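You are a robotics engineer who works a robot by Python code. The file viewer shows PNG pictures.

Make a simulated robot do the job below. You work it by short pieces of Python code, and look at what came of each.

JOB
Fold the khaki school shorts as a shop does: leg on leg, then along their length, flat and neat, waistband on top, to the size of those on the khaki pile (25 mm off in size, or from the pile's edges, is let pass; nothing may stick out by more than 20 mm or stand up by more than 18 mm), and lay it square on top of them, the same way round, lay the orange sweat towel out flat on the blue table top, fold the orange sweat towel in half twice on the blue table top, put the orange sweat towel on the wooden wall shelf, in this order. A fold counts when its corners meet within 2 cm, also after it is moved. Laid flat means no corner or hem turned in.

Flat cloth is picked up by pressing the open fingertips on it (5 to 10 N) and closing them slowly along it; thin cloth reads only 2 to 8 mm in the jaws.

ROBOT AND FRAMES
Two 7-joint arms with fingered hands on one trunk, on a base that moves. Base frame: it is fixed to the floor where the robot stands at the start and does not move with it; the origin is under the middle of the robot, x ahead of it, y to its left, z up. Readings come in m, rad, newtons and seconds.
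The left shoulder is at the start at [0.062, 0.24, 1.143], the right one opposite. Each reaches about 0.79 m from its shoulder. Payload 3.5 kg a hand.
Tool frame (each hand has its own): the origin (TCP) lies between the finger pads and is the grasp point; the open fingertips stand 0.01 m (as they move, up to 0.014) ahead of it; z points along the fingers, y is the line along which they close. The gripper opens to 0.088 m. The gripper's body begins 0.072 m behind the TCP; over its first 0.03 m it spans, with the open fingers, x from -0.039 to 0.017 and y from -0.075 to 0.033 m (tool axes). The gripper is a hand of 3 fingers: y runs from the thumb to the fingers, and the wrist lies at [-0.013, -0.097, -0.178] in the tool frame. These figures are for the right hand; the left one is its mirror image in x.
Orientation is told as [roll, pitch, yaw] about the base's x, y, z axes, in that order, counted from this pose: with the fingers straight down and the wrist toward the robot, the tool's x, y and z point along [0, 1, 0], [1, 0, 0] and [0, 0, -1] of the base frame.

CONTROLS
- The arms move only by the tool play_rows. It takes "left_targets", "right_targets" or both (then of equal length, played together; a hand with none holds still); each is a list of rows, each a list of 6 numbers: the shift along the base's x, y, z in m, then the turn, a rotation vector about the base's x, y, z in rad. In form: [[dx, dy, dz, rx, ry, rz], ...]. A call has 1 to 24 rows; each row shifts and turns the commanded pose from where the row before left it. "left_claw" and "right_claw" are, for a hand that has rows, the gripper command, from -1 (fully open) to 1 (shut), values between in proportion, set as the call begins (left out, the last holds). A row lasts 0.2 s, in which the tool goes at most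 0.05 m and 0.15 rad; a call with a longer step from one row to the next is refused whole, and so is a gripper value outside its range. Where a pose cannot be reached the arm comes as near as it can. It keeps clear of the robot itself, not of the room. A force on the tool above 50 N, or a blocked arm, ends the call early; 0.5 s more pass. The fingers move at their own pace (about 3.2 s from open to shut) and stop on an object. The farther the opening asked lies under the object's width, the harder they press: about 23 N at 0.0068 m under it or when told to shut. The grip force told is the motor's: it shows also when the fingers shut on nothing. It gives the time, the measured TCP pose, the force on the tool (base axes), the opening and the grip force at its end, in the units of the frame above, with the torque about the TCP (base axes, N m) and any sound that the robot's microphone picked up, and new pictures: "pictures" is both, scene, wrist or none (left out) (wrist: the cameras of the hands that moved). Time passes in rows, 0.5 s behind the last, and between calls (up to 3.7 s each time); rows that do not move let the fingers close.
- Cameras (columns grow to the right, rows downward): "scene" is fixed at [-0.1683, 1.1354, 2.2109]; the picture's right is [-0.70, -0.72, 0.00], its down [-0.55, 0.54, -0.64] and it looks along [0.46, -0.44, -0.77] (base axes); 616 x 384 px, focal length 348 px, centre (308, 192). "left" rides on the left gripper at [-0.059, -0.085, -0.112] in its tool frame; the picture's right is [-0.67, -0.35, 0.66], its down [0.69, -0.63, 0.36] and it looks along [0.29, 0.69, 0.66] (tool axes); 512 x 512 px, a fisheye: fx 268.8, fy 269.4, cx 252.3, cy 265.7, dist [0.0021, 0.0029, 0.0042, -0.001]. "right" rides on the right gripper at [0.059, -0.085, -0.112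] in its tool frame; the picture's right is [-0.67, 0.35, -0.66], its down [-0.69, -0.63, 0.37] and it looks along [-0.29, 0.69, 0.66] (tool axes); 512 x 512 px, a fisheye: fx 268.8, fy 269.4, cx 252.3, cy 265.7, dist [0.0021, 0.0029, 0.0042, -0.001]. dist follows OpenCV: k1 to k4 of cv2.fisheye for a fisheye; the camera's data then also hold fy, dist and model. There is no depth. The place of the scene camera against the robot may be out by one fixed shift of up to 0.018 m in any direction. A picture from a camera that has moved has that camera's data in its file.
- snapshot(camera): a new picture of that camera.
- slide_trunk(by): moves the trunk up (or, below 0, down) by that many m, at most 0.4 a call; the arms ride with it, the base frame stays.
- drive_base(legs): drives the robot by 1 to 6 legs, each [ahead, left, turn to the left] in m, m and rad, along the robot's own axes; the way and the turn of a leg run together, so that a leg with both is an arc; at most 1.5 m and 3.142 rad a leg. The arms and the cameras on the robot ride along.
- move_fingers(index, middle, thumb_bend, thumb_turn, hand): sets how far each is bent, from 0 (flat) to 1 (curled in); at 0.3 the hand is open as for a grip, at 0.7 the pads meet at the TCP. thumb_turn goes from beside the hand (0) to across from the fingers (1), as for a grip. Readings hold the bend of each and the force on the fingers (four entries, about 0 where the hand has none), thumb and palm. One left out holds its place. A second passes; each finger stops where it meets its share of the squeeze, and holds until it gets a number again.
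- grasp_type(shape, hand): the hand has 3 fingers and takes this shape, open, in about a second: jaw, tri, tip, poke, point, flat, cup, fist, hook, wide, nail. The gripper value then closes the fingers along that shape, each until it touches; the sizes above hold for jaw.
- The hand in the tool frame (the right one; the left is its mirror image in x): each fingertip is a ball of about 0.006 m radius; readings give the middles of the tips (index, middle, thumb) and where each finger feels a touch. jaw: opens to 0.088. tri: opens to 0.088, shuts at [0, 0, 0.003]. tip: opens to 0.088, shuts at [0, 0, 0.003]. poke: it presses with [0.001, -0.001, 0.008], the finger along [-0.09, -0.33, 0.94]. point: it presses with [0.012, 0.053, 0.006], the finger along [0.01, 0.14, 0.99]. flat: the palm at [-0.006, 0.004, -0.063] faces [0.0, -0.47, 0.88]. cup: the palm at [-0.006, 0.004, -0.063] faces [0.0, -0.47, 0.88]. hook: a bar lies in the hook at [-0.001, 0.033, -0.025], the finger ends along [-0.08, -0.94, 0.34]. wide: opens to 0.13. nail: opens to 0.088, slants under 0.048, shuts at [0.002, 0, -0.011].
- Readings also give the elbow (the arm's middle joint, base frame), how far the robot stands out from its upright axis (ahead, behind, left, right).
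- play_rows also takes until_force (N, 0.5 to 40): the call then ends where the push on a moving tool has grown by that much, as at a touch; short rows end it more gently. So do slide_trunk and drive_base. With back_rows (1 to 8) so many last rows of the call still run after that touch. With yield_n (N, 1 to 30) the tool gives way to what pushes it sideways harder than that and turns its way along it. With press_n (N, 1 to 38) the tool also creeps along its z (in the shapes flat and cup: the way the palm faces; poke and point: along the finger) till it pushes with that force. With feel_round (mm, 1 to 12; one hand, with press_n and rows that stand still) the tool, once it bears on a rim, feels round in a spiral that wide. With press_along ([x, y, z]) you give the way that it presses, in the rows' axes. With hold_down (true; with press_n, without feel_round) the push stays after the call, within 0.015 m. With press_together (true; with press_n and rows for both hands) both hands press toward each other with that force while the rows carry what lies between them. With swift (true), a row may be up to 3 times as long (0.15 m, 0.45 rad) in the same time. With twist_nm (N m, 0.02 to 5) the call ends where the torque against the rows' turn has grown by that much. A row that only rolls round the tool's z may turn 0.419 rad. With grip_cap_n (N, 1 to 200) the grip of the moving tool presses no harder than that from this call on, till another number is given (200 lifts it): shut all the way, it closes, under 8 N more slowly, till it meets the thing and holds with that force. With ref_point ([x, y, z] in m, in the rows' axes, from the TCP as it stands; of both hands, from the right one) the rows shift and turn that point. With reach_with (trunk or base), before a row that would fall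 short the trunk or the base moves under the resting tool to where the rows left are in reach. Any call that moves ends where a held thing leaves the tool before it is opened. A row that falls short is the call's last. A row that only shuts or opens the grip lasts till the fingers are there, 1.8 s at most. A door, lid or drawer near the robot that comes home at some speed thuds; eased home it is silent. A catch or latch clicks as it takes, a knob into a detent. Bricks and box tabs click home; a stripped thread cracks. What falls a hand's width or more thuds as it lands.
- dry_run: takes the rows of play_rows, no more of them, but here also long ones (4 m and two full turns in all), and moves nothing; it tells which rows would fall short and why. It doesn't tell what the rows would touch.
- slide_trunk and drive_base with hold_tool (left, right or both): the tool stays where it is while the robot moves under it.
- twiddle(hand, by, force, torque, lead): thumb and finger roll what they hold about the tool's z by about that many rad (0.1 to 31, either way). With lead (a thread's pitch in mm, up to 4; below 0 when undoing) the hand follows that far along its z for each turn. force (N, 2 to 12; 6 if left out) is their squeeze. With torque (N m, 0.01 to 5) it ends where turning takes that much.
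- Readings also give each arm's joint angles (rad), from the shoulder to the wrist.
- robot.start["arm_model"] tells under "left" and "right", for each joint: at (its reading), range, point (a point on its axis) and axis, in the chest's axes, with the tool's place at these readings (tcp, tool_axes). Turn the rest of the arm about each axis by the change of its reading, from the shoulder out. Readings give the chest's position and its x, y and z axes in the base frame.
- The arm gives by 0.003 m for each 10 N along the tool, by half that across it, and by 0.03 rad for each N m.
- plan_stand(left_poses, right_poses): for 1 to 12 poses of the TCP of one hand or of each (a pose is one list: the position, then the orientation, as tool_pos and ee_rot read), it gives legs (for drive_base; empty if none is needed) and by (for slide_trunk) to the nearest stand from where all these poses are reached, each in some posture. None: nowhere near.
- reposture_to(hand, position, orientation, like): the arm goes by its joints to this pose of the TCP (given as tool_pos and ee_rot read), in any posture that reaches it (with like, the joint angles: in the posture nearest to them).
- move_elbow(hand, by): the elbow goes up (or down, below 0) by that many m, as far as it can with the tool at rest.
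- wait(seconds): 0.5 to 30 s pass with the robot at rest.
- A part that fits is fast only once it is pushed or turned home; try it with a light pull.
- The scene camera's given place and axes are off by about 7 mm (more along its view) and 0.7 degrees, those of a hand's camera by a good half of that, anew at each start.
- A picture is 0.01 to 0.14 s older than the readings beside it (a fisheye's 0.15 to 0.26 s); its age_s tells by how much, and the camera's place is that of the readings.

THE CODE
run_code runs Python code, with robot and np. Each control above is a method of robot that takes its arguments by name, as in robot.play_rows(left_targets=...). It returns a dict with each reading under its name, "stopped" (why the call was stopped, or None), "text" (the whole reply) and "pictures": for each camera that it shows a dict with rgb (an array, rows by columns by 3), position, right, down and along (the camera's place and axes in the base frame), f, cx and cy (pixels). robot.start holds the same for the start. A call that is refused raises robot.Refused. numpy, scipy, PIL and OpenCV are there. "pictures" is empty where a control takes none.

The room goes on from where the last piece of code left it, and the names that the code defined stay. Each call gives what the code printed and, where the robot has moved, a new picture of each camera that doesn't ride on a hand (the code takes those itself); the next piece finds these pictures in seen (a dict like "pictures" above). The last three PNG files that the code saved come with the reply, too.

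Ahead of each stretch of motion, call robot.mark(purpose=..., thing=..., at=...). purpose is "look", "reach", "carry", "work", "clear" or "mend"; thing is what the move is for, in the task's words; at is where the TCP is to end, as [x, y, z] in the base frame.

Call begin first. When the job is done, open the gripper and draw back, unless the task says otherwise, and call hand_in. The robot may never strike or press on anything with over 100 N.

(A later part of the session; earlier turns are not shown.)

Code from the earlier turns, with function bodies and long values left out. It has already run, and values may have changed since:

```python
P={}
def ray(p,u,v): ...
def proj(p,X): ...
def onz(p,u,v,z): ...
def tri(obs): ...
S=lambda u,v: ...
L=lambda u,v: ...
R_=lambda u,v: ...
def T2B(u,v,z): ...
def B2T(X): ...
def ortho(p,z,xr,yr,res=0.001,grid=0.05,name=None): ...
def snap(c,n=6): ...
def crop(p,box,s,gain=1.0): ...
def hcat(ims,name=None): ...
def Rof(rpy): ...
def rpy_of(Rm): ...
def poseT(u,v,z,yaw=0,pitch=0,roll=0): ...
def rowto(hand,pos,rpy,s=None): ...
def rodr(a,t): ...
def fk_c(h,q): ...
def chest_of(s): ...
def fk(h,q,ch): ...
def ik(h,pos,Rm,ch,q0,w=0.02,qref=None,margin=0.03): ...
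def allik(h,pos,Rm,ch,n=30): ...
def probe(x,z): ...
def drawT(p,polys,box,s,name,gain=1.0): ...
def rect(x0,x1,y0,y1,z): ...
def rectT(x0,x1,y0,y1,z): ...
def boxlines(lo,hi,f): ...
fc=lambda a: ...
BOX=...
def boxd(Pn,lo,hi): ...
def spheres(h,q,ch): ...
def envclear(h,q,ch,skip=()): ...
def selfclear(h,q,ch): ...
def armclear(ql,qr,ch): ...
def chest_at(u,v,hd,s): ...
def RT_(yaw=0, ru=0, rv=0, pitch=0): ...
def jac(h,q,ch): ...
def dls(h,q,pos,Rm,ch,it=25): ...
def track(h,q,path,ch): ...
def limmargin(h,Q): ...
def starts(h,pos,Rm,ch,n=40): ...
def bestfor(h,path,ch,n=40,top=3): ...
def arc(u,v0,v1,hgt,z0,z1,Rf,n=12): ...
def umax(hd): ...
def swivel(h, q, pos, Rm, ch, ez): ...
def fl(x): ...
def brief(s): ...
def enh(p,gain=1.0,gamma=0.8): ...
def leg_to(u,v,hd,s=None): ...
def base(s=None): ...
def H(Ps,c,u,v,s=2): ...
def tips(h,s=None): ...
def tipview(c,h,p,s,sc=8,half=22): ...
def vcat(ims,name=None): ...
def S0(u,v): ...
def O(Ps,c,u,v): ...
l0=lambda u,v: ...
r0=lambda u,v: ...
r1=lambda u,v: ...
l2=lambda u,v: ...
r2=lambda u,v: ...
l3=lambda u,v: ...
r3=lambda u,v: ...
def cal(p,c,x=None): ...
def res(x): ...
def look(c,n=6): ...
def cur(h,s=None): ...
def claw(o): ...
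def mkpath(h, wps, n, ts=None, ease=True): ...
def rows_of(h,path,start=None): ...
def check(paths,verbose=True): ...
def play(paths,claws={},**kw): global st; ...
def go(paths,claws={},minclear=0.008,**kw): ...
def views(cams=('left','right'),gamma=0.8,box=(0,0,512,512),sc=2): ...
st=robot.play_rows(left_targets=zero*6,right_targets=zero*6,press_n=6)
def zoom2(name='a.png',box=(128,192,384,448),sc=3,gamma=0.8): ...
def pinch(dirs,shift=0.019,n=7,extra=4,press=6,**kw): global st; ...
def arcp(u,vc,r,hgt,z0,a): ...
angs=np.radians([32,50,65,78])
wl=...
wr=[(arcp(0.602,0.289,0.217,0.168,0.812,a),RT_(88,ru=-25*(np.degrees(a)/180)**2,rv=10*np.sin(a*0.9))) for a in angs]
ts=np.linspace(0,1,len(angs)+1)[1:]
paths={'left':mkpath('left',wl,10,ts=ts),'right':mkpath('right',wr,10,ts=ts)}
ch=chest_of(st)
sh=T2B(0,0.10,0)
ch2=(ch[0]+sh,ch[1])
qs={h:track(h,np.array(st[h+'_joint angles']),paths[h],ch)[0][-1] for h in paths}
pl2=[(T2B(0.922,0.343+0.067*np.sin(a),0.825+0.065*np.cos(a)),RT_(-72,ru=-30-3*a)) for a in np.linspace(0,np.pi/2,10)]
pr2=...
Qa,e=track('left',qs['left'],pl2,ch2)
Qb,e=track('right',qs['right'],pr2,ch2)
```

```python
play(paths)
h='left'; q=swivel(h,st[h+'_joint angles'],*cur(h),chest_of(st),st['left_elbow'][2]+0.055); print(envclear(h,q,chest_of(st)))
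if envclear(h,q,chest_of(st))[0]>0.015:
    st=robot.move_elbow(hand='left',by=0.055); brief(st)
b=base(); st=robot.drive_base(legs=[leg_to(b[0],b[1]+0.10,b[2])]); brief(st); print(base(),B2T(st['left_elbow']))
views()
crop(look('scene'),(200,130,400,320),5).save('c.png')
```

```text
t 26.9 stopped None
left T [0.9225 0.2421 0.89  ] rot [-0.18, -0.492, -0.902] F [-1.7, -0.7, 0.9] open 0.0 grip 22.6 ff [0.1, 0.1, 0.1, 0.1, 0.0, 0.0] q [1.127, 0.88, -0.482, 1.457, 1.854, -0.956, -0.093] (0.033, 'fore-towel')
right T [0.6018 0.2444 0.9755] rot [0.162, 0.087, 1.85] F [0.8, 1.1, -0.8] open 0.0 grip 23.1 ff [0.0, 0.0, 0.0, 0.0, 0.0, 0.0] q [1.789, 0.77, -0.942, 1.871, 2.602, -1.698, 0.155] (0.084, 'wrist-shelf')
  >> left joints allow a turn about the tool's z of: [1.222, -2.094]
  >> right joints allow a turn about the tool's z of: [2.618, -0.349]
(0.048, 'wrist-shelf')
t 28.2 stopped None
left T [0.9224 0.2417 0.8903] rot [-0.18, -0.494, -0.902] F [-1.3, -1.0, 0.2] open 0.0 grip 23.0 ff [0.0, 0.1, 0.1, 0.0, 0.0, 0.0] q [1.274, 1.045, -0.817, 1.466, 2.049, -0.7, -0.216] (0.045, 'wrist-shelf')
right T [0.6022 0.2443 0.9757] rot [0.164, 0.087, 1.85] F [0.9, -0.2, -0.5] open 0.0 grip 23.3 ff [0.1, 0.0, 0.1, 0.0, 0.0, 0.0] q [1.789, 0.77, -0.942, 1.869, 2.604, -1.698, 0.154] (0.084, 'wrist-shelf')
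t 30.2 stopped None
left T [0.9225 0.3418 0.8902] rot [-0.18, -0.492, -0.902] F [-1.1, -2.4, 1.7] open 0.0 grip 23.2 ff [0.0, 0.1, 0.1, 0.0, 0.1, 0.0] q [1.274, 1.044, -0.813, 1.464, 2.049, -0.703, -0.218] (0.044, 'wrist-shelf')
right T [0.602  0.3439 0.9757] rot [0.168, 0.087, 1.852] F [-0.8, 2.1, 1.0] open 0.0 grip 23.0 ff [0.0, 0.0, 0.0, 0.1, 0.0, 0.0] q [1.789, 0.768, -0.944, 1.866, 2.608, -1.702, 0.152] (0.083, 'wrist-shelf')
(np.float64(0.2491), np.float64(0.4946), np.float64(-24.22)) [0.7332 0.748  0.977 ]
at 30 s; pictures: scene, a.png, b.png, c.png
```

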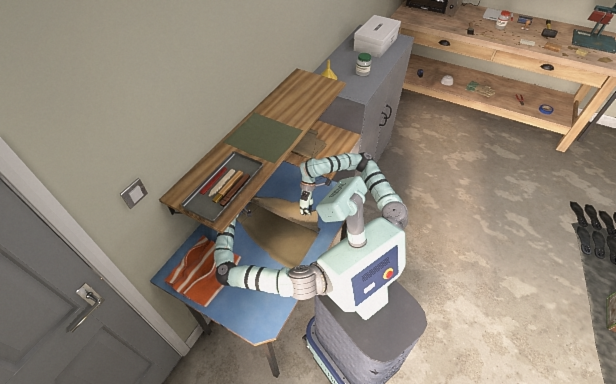

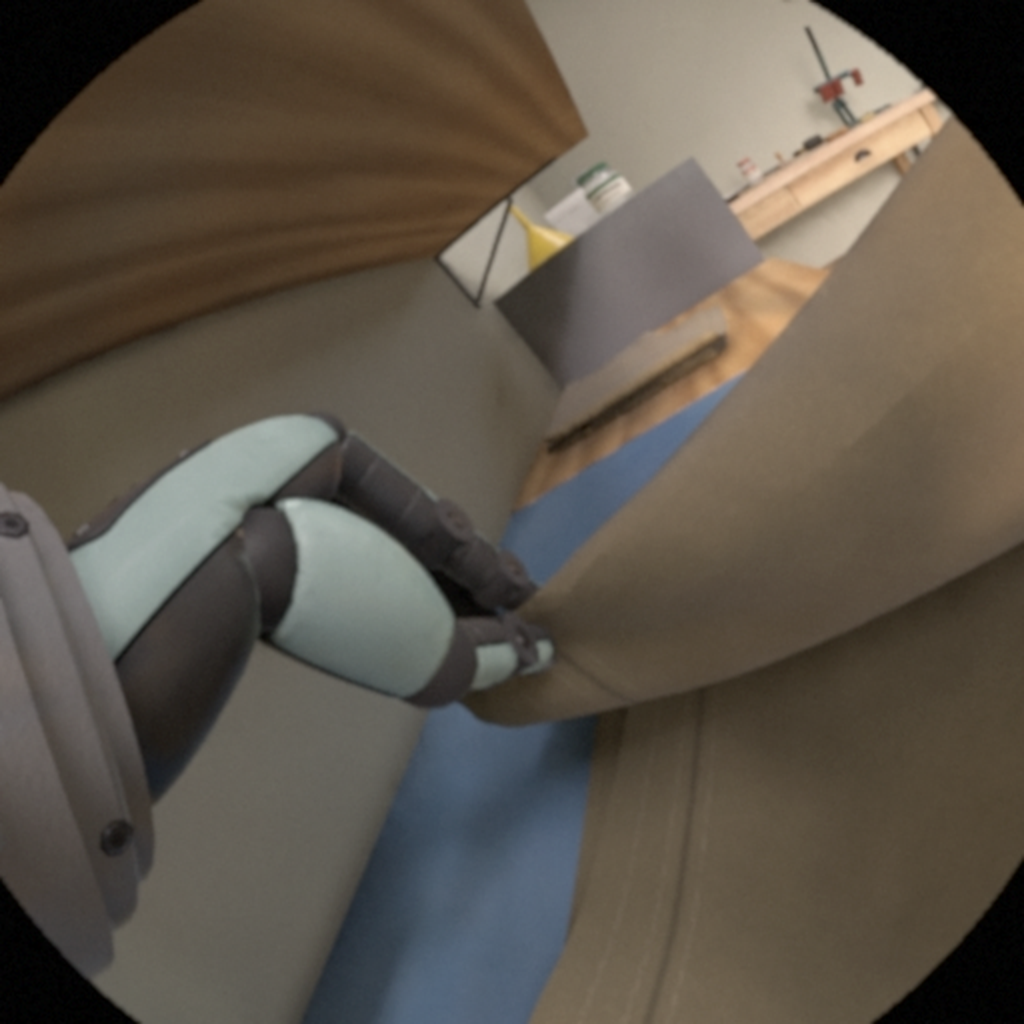

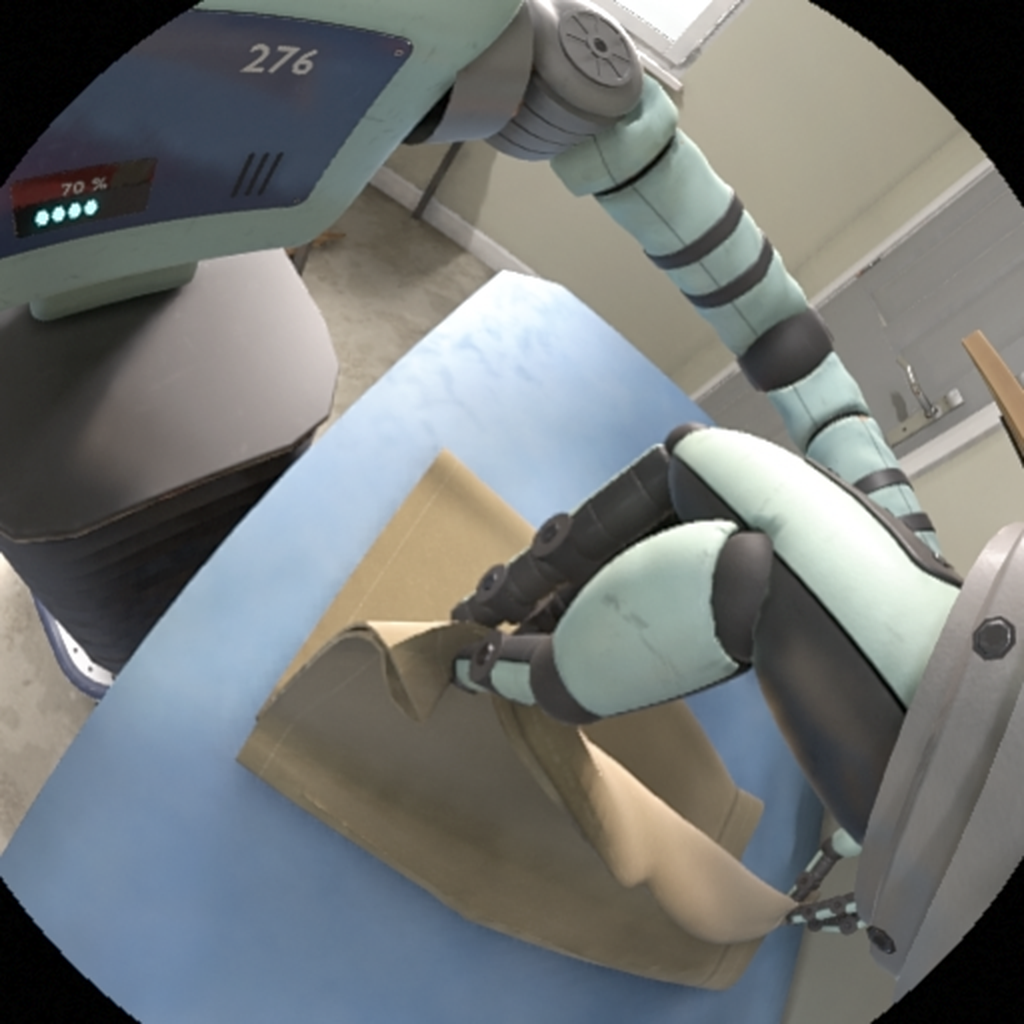

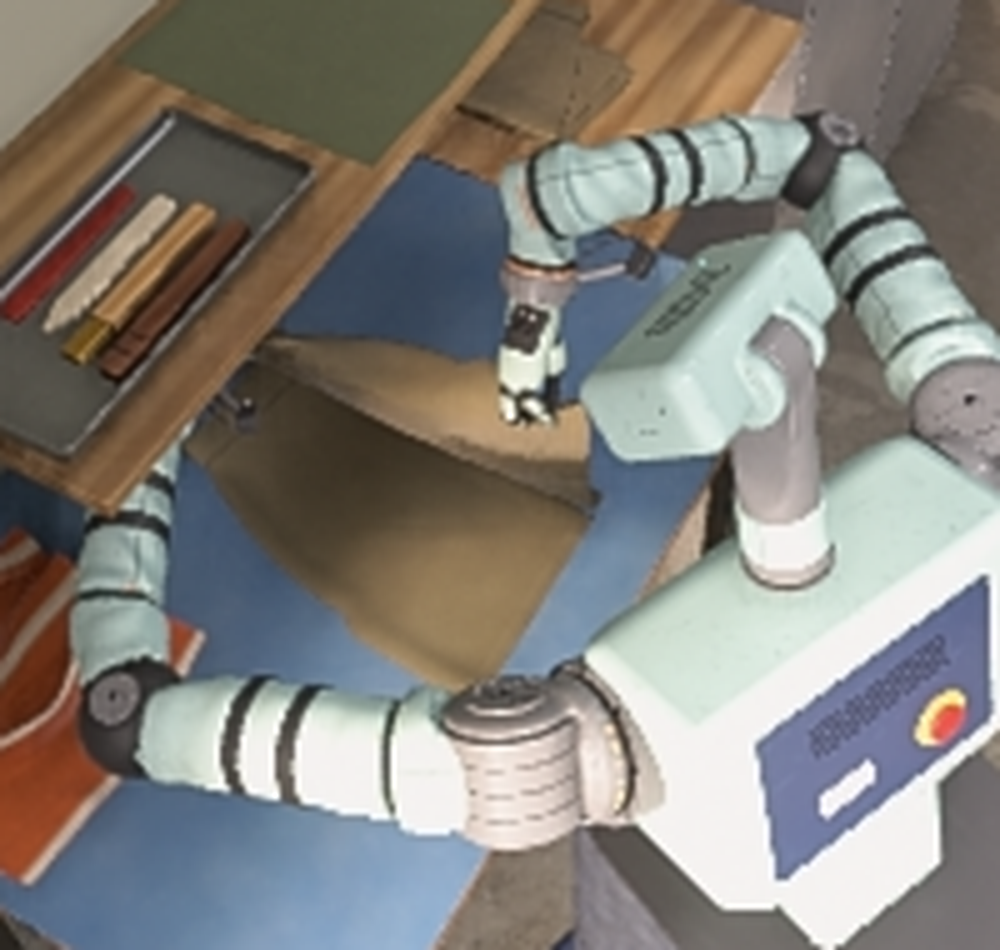

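```python
wl=[(T2B(0.922,0.343+0.067*np.sin(a),0.829+0.061*np.cos(a)),RT_(-72,ru=-30-2*a)) for a in np.linspace(0,np.pi/2,6)[1:]]
wr=[(arcp(0.602,0.289,0.222,0.168,0.812,a),RT_(88,ru=-32*(np.degrees(a)/170)**2,rv=10*np.sin(a*0.9))) for a in np.radians(np.linspace(105,170,6))[1:]]
ts=np.linspace(0,1,6)[1:]
paths={'left':mkpath('left',wl,12,ts=ts),'right':mkpath('right',wr,12,ts=ts)}
go(paths)
views()
crop(look('scene'),(200,130,400,320),5).save('c.png')
```

```text
left ikerr 0.0004 (0.012, 'wrist-brL') (0.215, 'upper-trunk') lim 0.61 maxstep 0.011 0.006 qend [ 0.96  1.07 -0.61  1.47  2.25 -0.71 -0.57] elbow [0.702 0.792 0.928]
right ikerr 0.0002 (0.078, 'wrist-shelf') (0.072, 'cam-trunk') lim 0.28 maxstep 0.024 0.076 qend [ 2.02  0.07 -1.36  1.52  2.22 -1.67  0.41] elbow [0.564 0.24  1.067]
arms (0.103, 'Lupper-Rwrist')
dry: ['every row is in reach']
t 33.3 stopped None
left T [0.9217 0.411  0.8292] rot [-0.192, -0.545, -0.906] F [-2.3, -0.5, 1.7] open 0.0 grip 23.1 ff [0.0, 0.0, 0.0, 0.0, 0.0, 0.0] q [0.958, 1.068, -0.599, 1.487, 2.224, -0.724, -0.55] (0.017, 'wrist-towel')
right T [0.6014 0.5086 0.8412] rot [0.075, 0.555, 1.883] F [0.8, 0.1, 1.3] open 0.0 grip 22.7 ff [0.0, 0.0, 0.0, 0.0, 0.0, 0.0] q [2.03, 0.077, -1.36, 1.541, 2.227, -1.658, 0.41] (0.081, 'hand-table')
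  >> left joints allow a turn about the tool's z of: [1.745, -0.175]
  >> right joints allow a turn about the tool's z of: [0.349, -0.349]
at 33 s; pictures: scene, a.png, b.png, c.png
```

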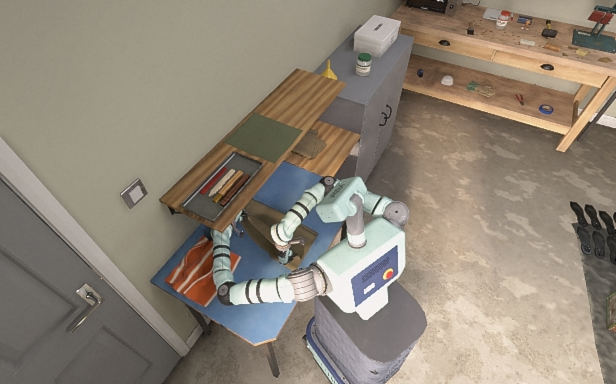

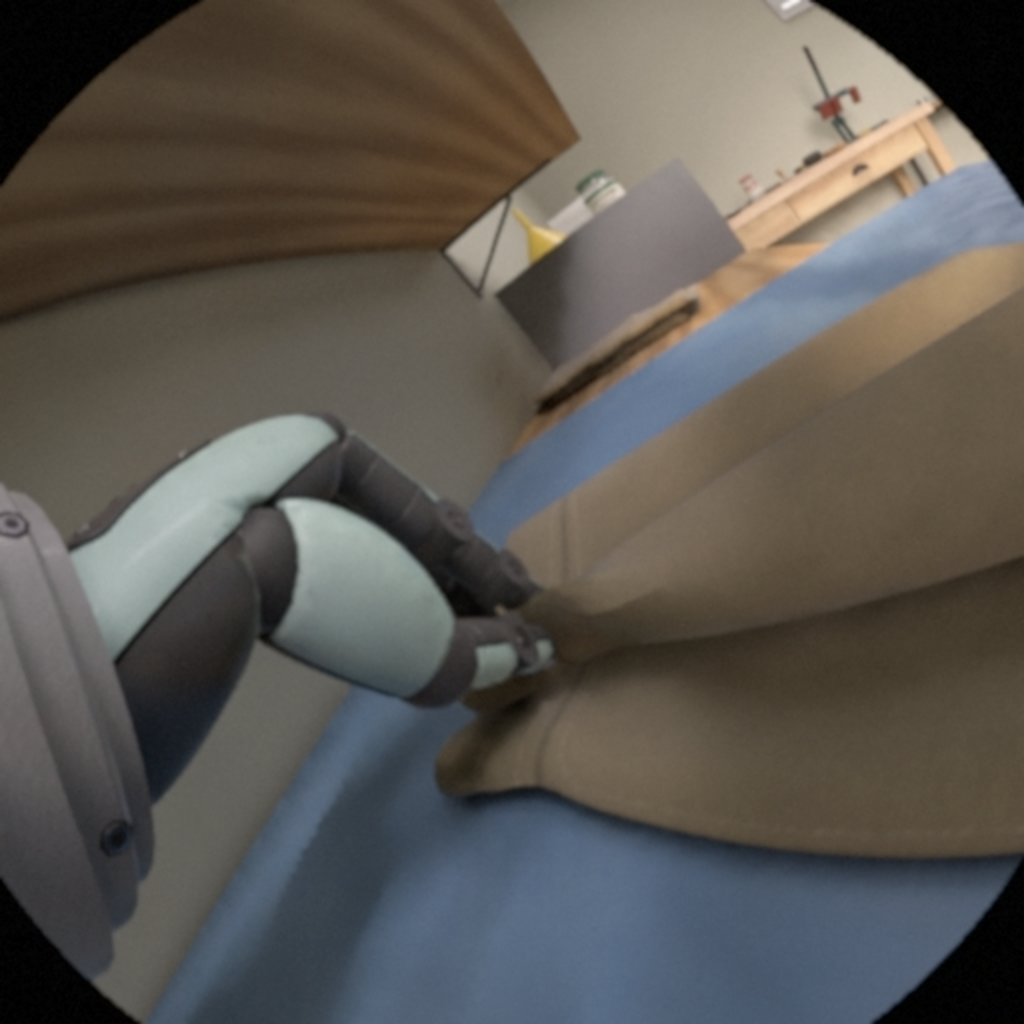

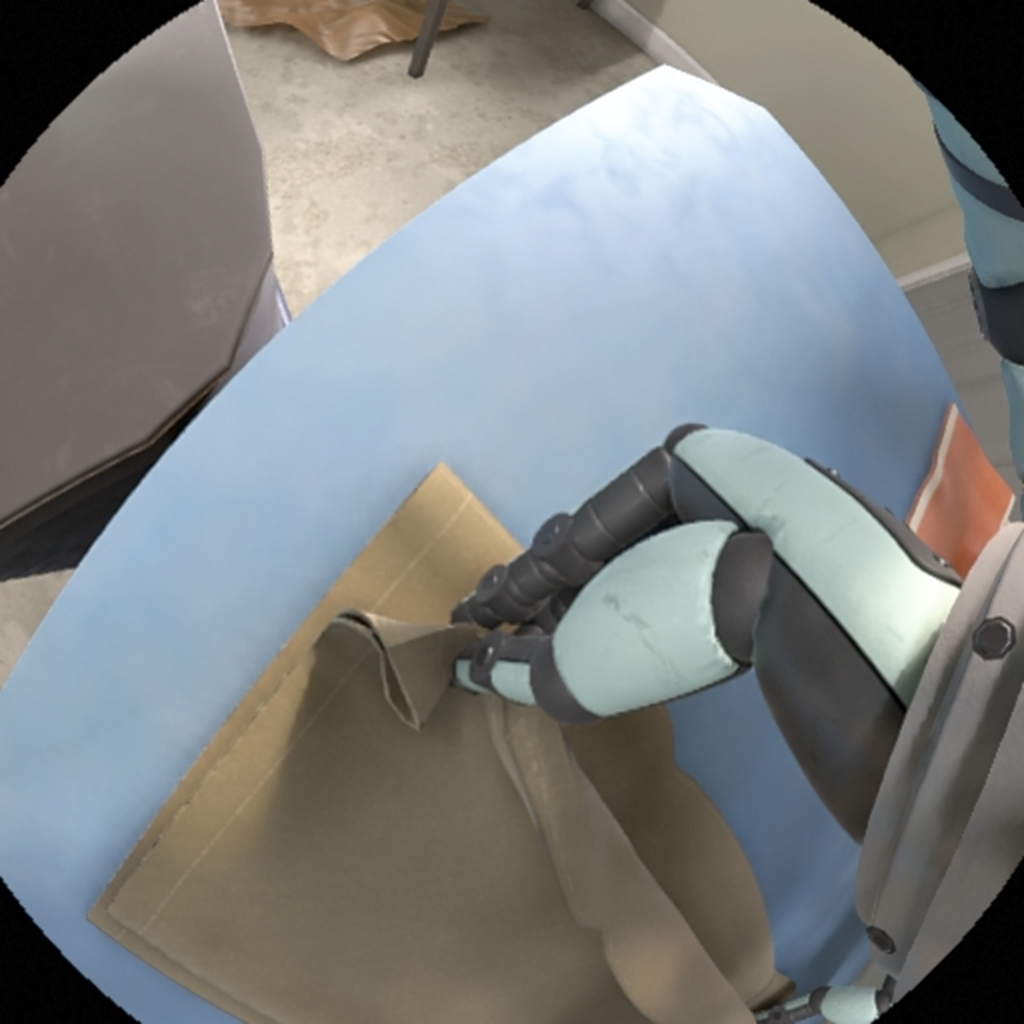

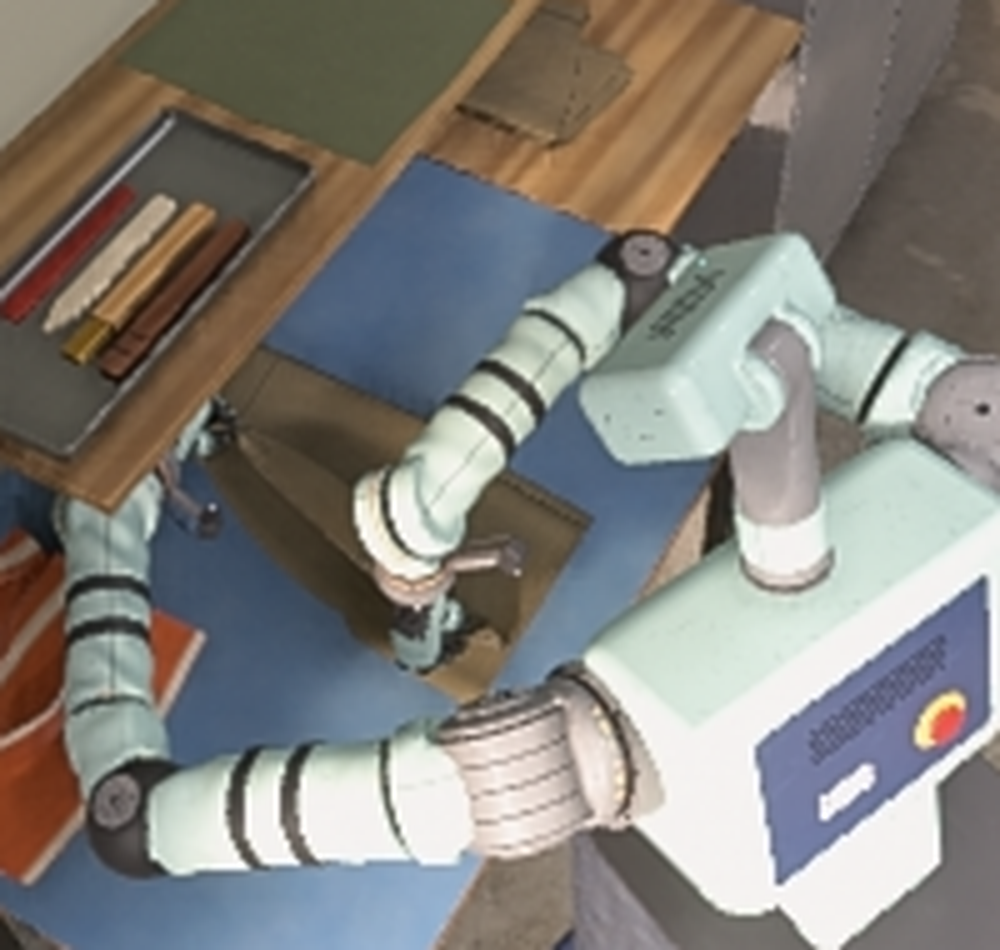

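```python
hcat([ortho(enh(P['right']),0.808,(0.5,1.0),(0.25,0.62),res=0.0006,grid=0.025),ortho(enh(P['right']),0.835,(0.5,1.0),(0.25,0.62),res=0.0006,grid=0.025),ortho(enh(look('scene')),0.81,(0.5,1.0),(0.25,0.62),res=0.0006,grid=0.025)],'a.png')
crop(enh(P['right']),(130,280,400,512),5).save('b.png')
print([B2T(t) for t in tips('left')],[B2T(t) for t in tips('right')])
```

```text
[array([0.9163, 0.4047, 0.8286]), array([0.9309, 0.4104, 0.8258]), array([0.9193, 0.4172, 0.8226])] [array([0.5952, 0.5092, 0.838 ]), array([0.6119, 0.5072, 0.8376]), array([0.6037, 0.4996, 0.8426])]
at 33 s; pictures: a.png, b.png
```

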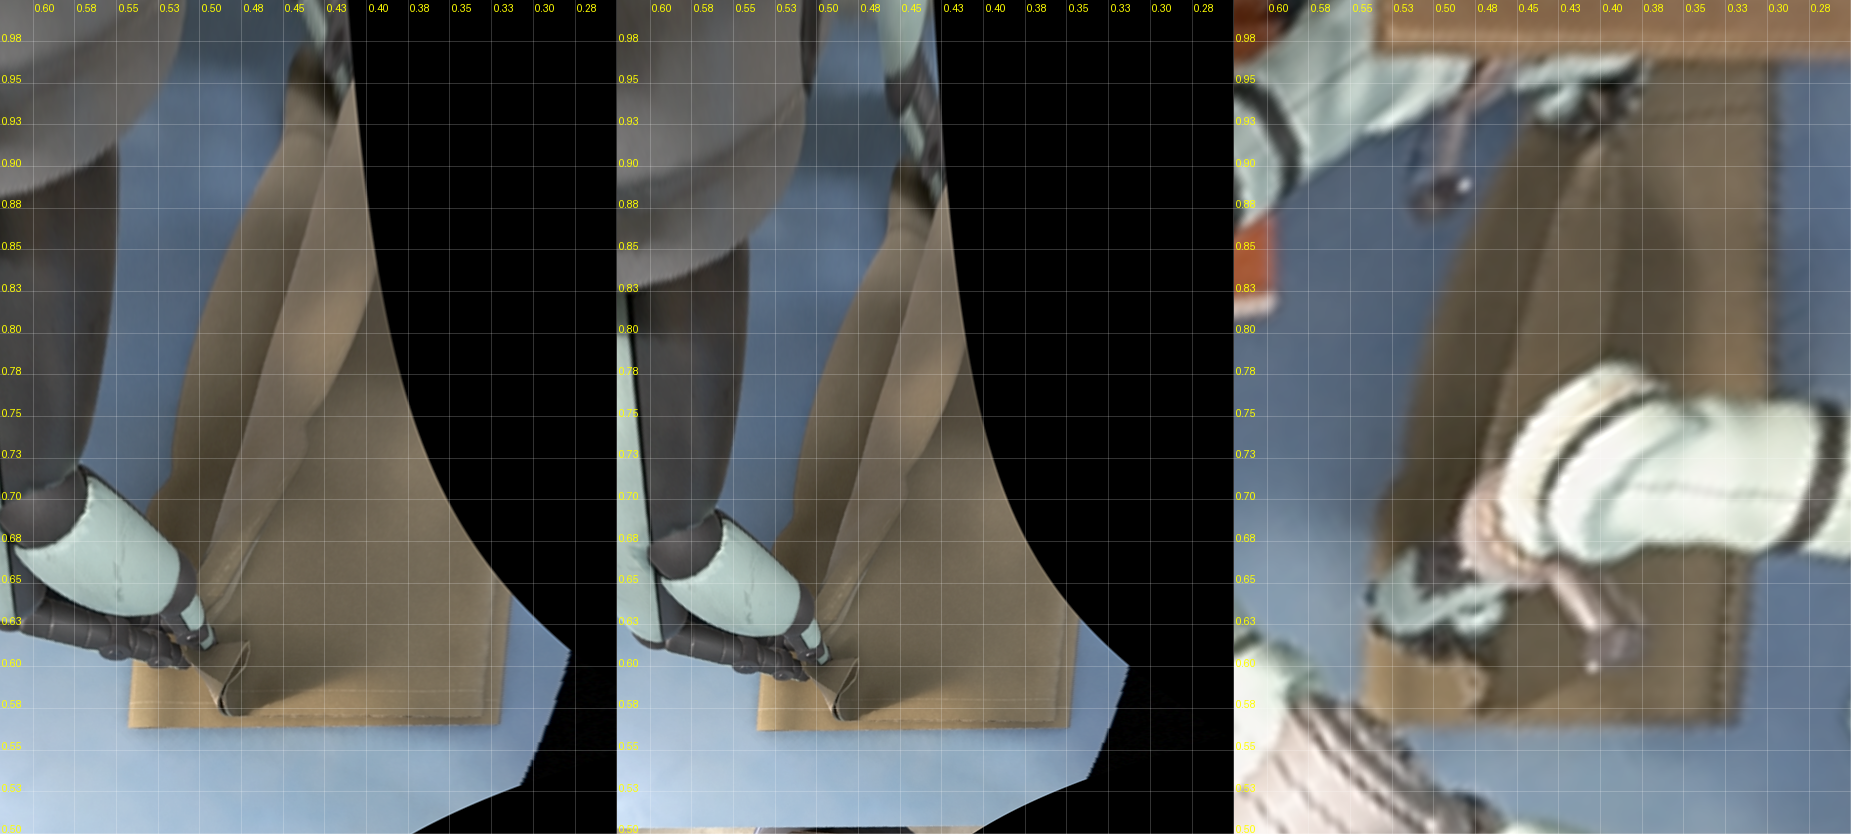

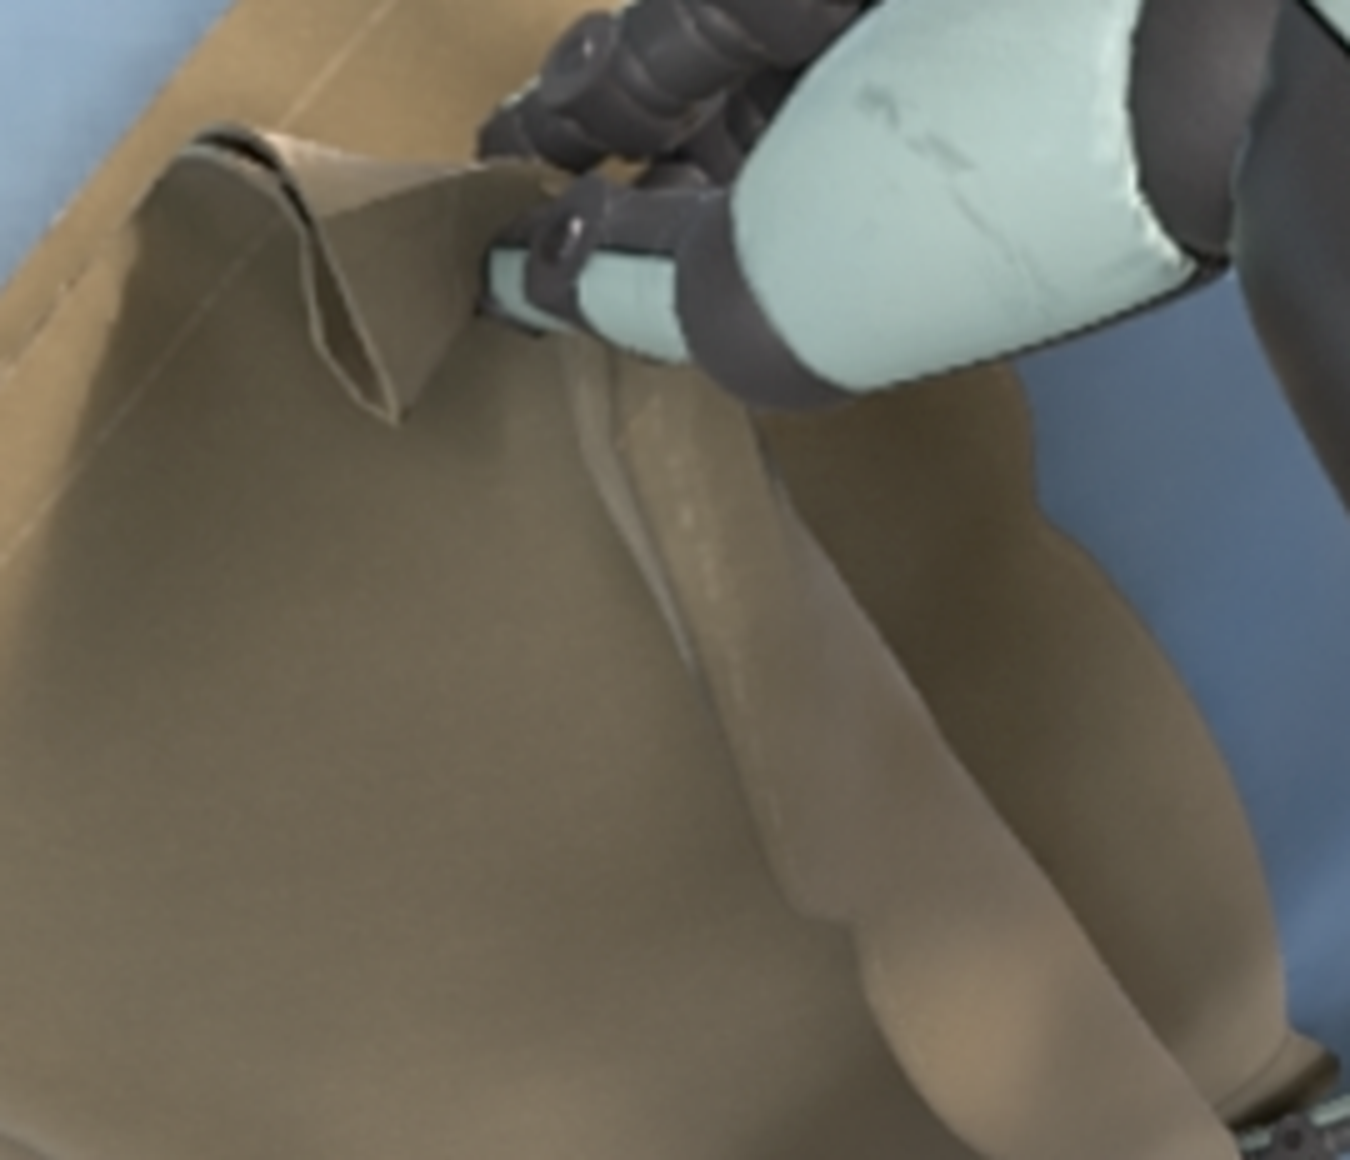

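```python
robot.mark(purpose='clear',thing='khaki school shorts',at=fl(T2B(0.602,0.56,0.87)))
paths={'left':mkpath('left',[(T2B(0.922,0.411,0.836),cur('left')[1])],6),'right':mkpath('right',[(T2B(0.600,0.512,0.838),cur('right')[1])],6)}
go(paths,{'left':0.04,'right':0.04})
views()
crop(look('scene'),(200,130,400,320),5).save('c.png')
```

```text
left ikerr 0.0001 (0.016, 'wrist-towel') (0.222, 'upper-trunk') lim 0.63 maxstep 0.001 0.000 qend [ 0.97  1.07 -0.6   1.48  2.23 -0.73 -0.55] elbow [0.703 0.793 0.929]
right ikerr 0.0001 (0.076, 'hand-table') (0.082, 'cam-trunk') lim 0.46 maxstep 0.001 0.000 qend [ 2.02  0.06 -1.36  1.52  2.22 -1.65  0.4 ] elbow [0.564 0.244 1.067]
arms (0.1, 'Lupper-Rwrist')
dry: ['every row is in reach']
t 35.7 stopped None
left T [0.9224 0.4106 0.8356] rot [-0.192, -0.545, -0.906] F [-0.7, -0.3, 1.2] open 0.0406 grip 0.0 ff [0.0, 0.0, 0.0, 0.1, 0.0, 0.1] q [0.97, 1.075, -0.599, 1.492, 2.224, -0.728, -0.532] (0.023, 'wrist-brL')
right T [0.6001 0.5114 0.8378] rot [0.075, 0.555, 1.882] F [-0.8, 0.2, 0.7] open 0.04 grip 0.0 ff [0.0, 0.0, 0.0, 0.0, 0.0, 0.1] q [2.026, 0.066, -1.363, 1.536, 2.22, -1.653, 0.412] (0.077, 'hand-table')
  >> left joints allow a turn about the tool's z of: [1.745, -0.175]
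  >> right joints allow a turn about the tool's z of: [0.349, -0.349]
at 36 s; pictures: scene, a.png, b.png, c.png
```

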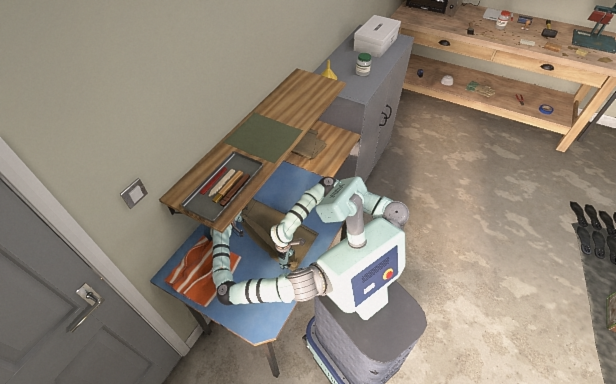

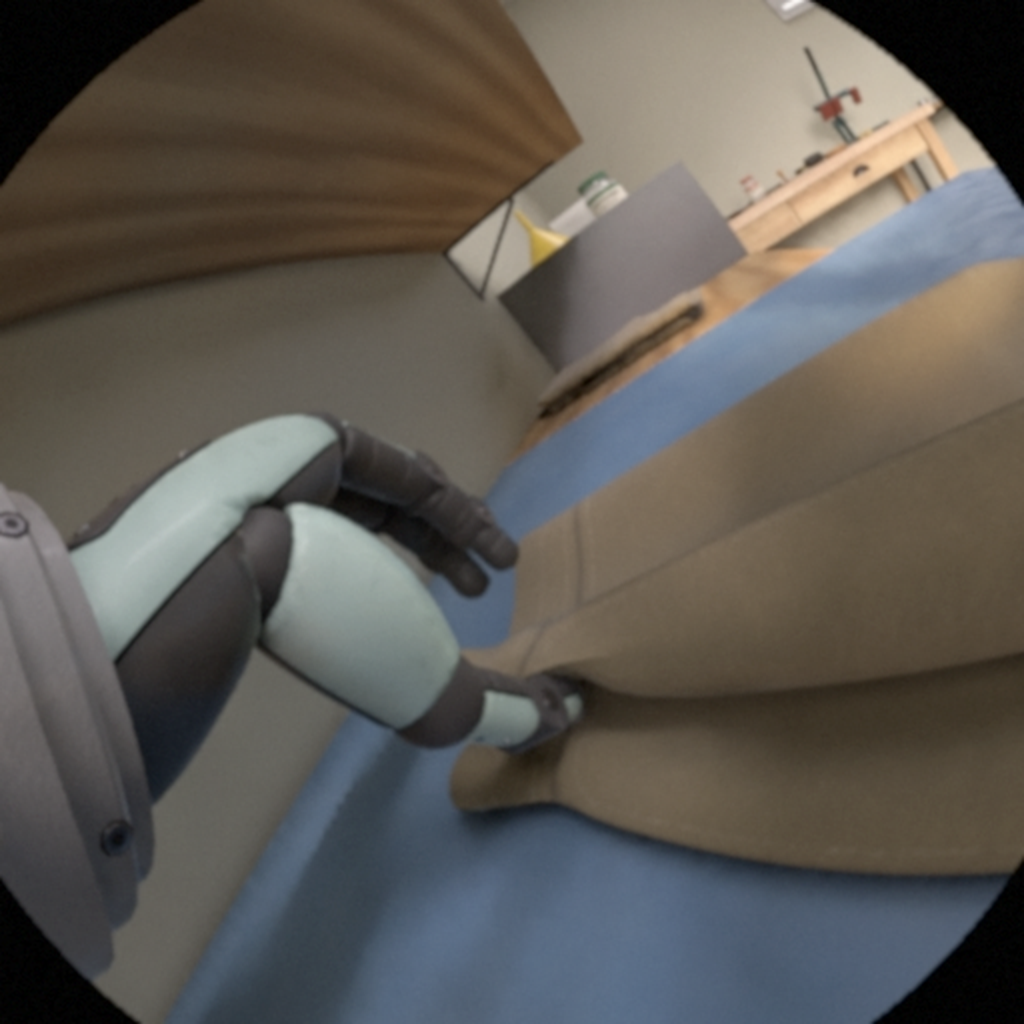

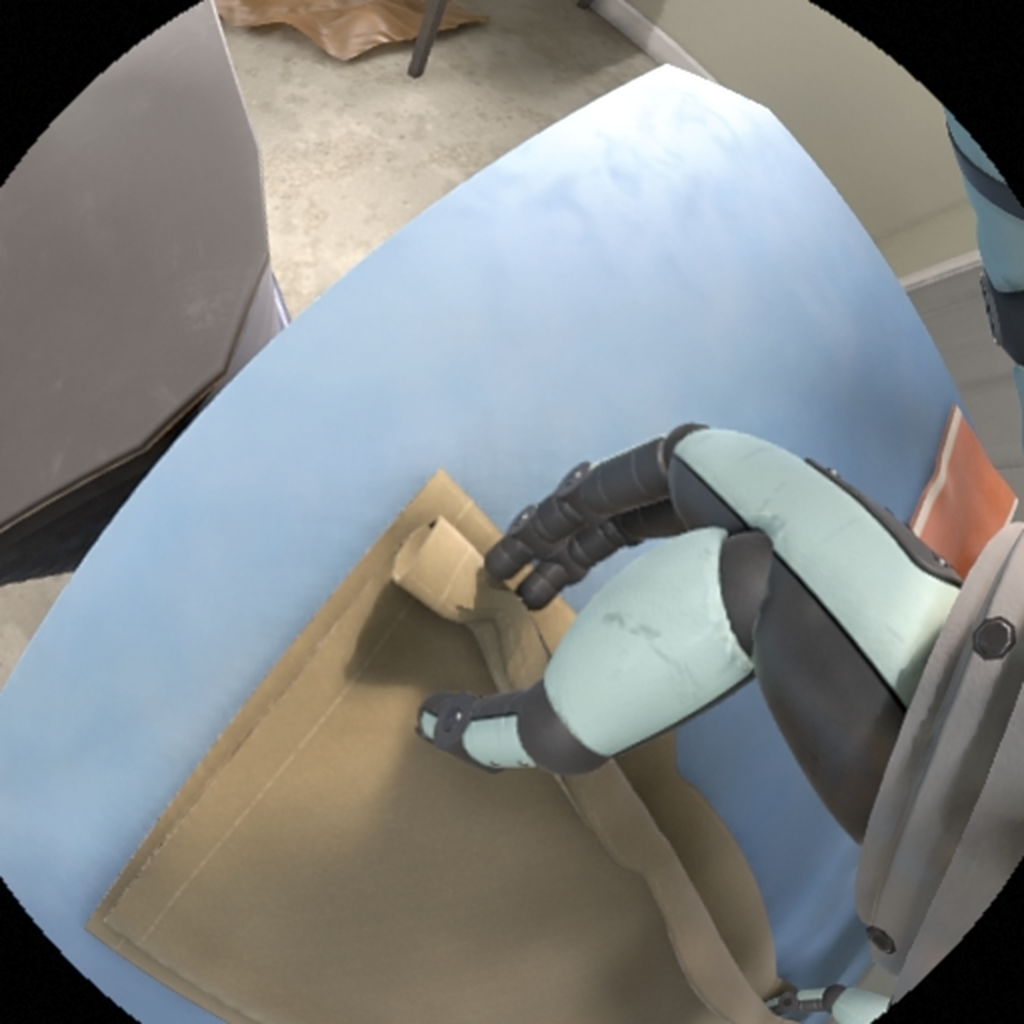

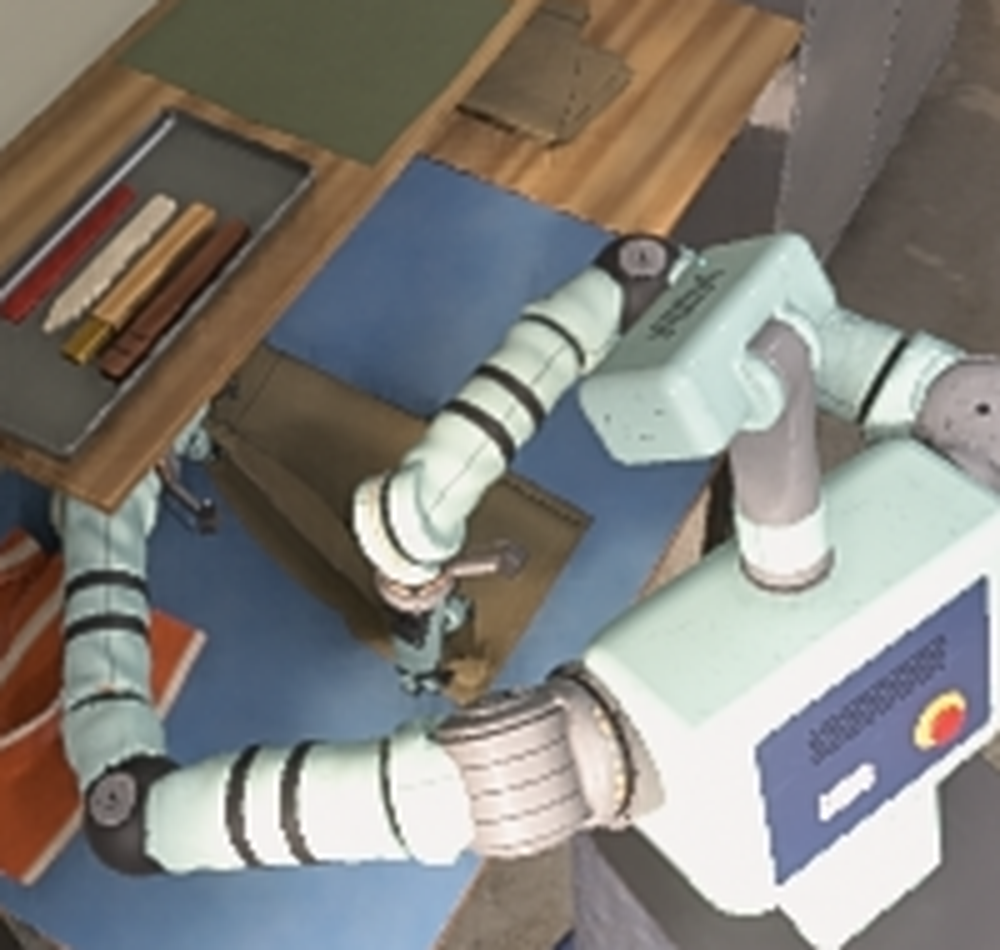

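```python
paths={'left':mkpath('left',[(T2B(0.916,0.45,0.836),RT_(-70,ru=-18)),(T2B(0.895,0.495,0.842),RT_(-65,ru=-6))],9),
       'right':mkpath('right',[(T2B(0.602,0.545,0.829),RT_(88,ru=-15,rv=4)),(T2B(0.604,0.585,0.834),RT_(86,ru=-2,rv=4))],9)}
go(paths)
views()
crop(look('scene'),(200,130,400,320),5).save('c.png')
```

```text
left ikerr 0.0003 (0.002, 'wrist-brL') (0.224, 'upper-trunk') lim 0.65 maxstep 0.013 0.075 qend [ 1.18  1.42 -0.9   1.76  1.92 -0.9   0.1 ] elbow [0.697 0.838 1.028]
right ikerr 0.0002 (0.074, 'hand-table') (0.083, 'cam-trunk') lim 0.47 maxstep 0.011 0.079 qend [ 1.73  0.07 -1.21  1.62  1.83 -1.28  0.3 ] elbow [0.559 0.215 0.987]
arms (0.103, 'Lupper-Rwrist')
dry: ['every row is in reach']
NOT MOVED
at 36 s; pictures: scene, a.png, b.png, c.png
```

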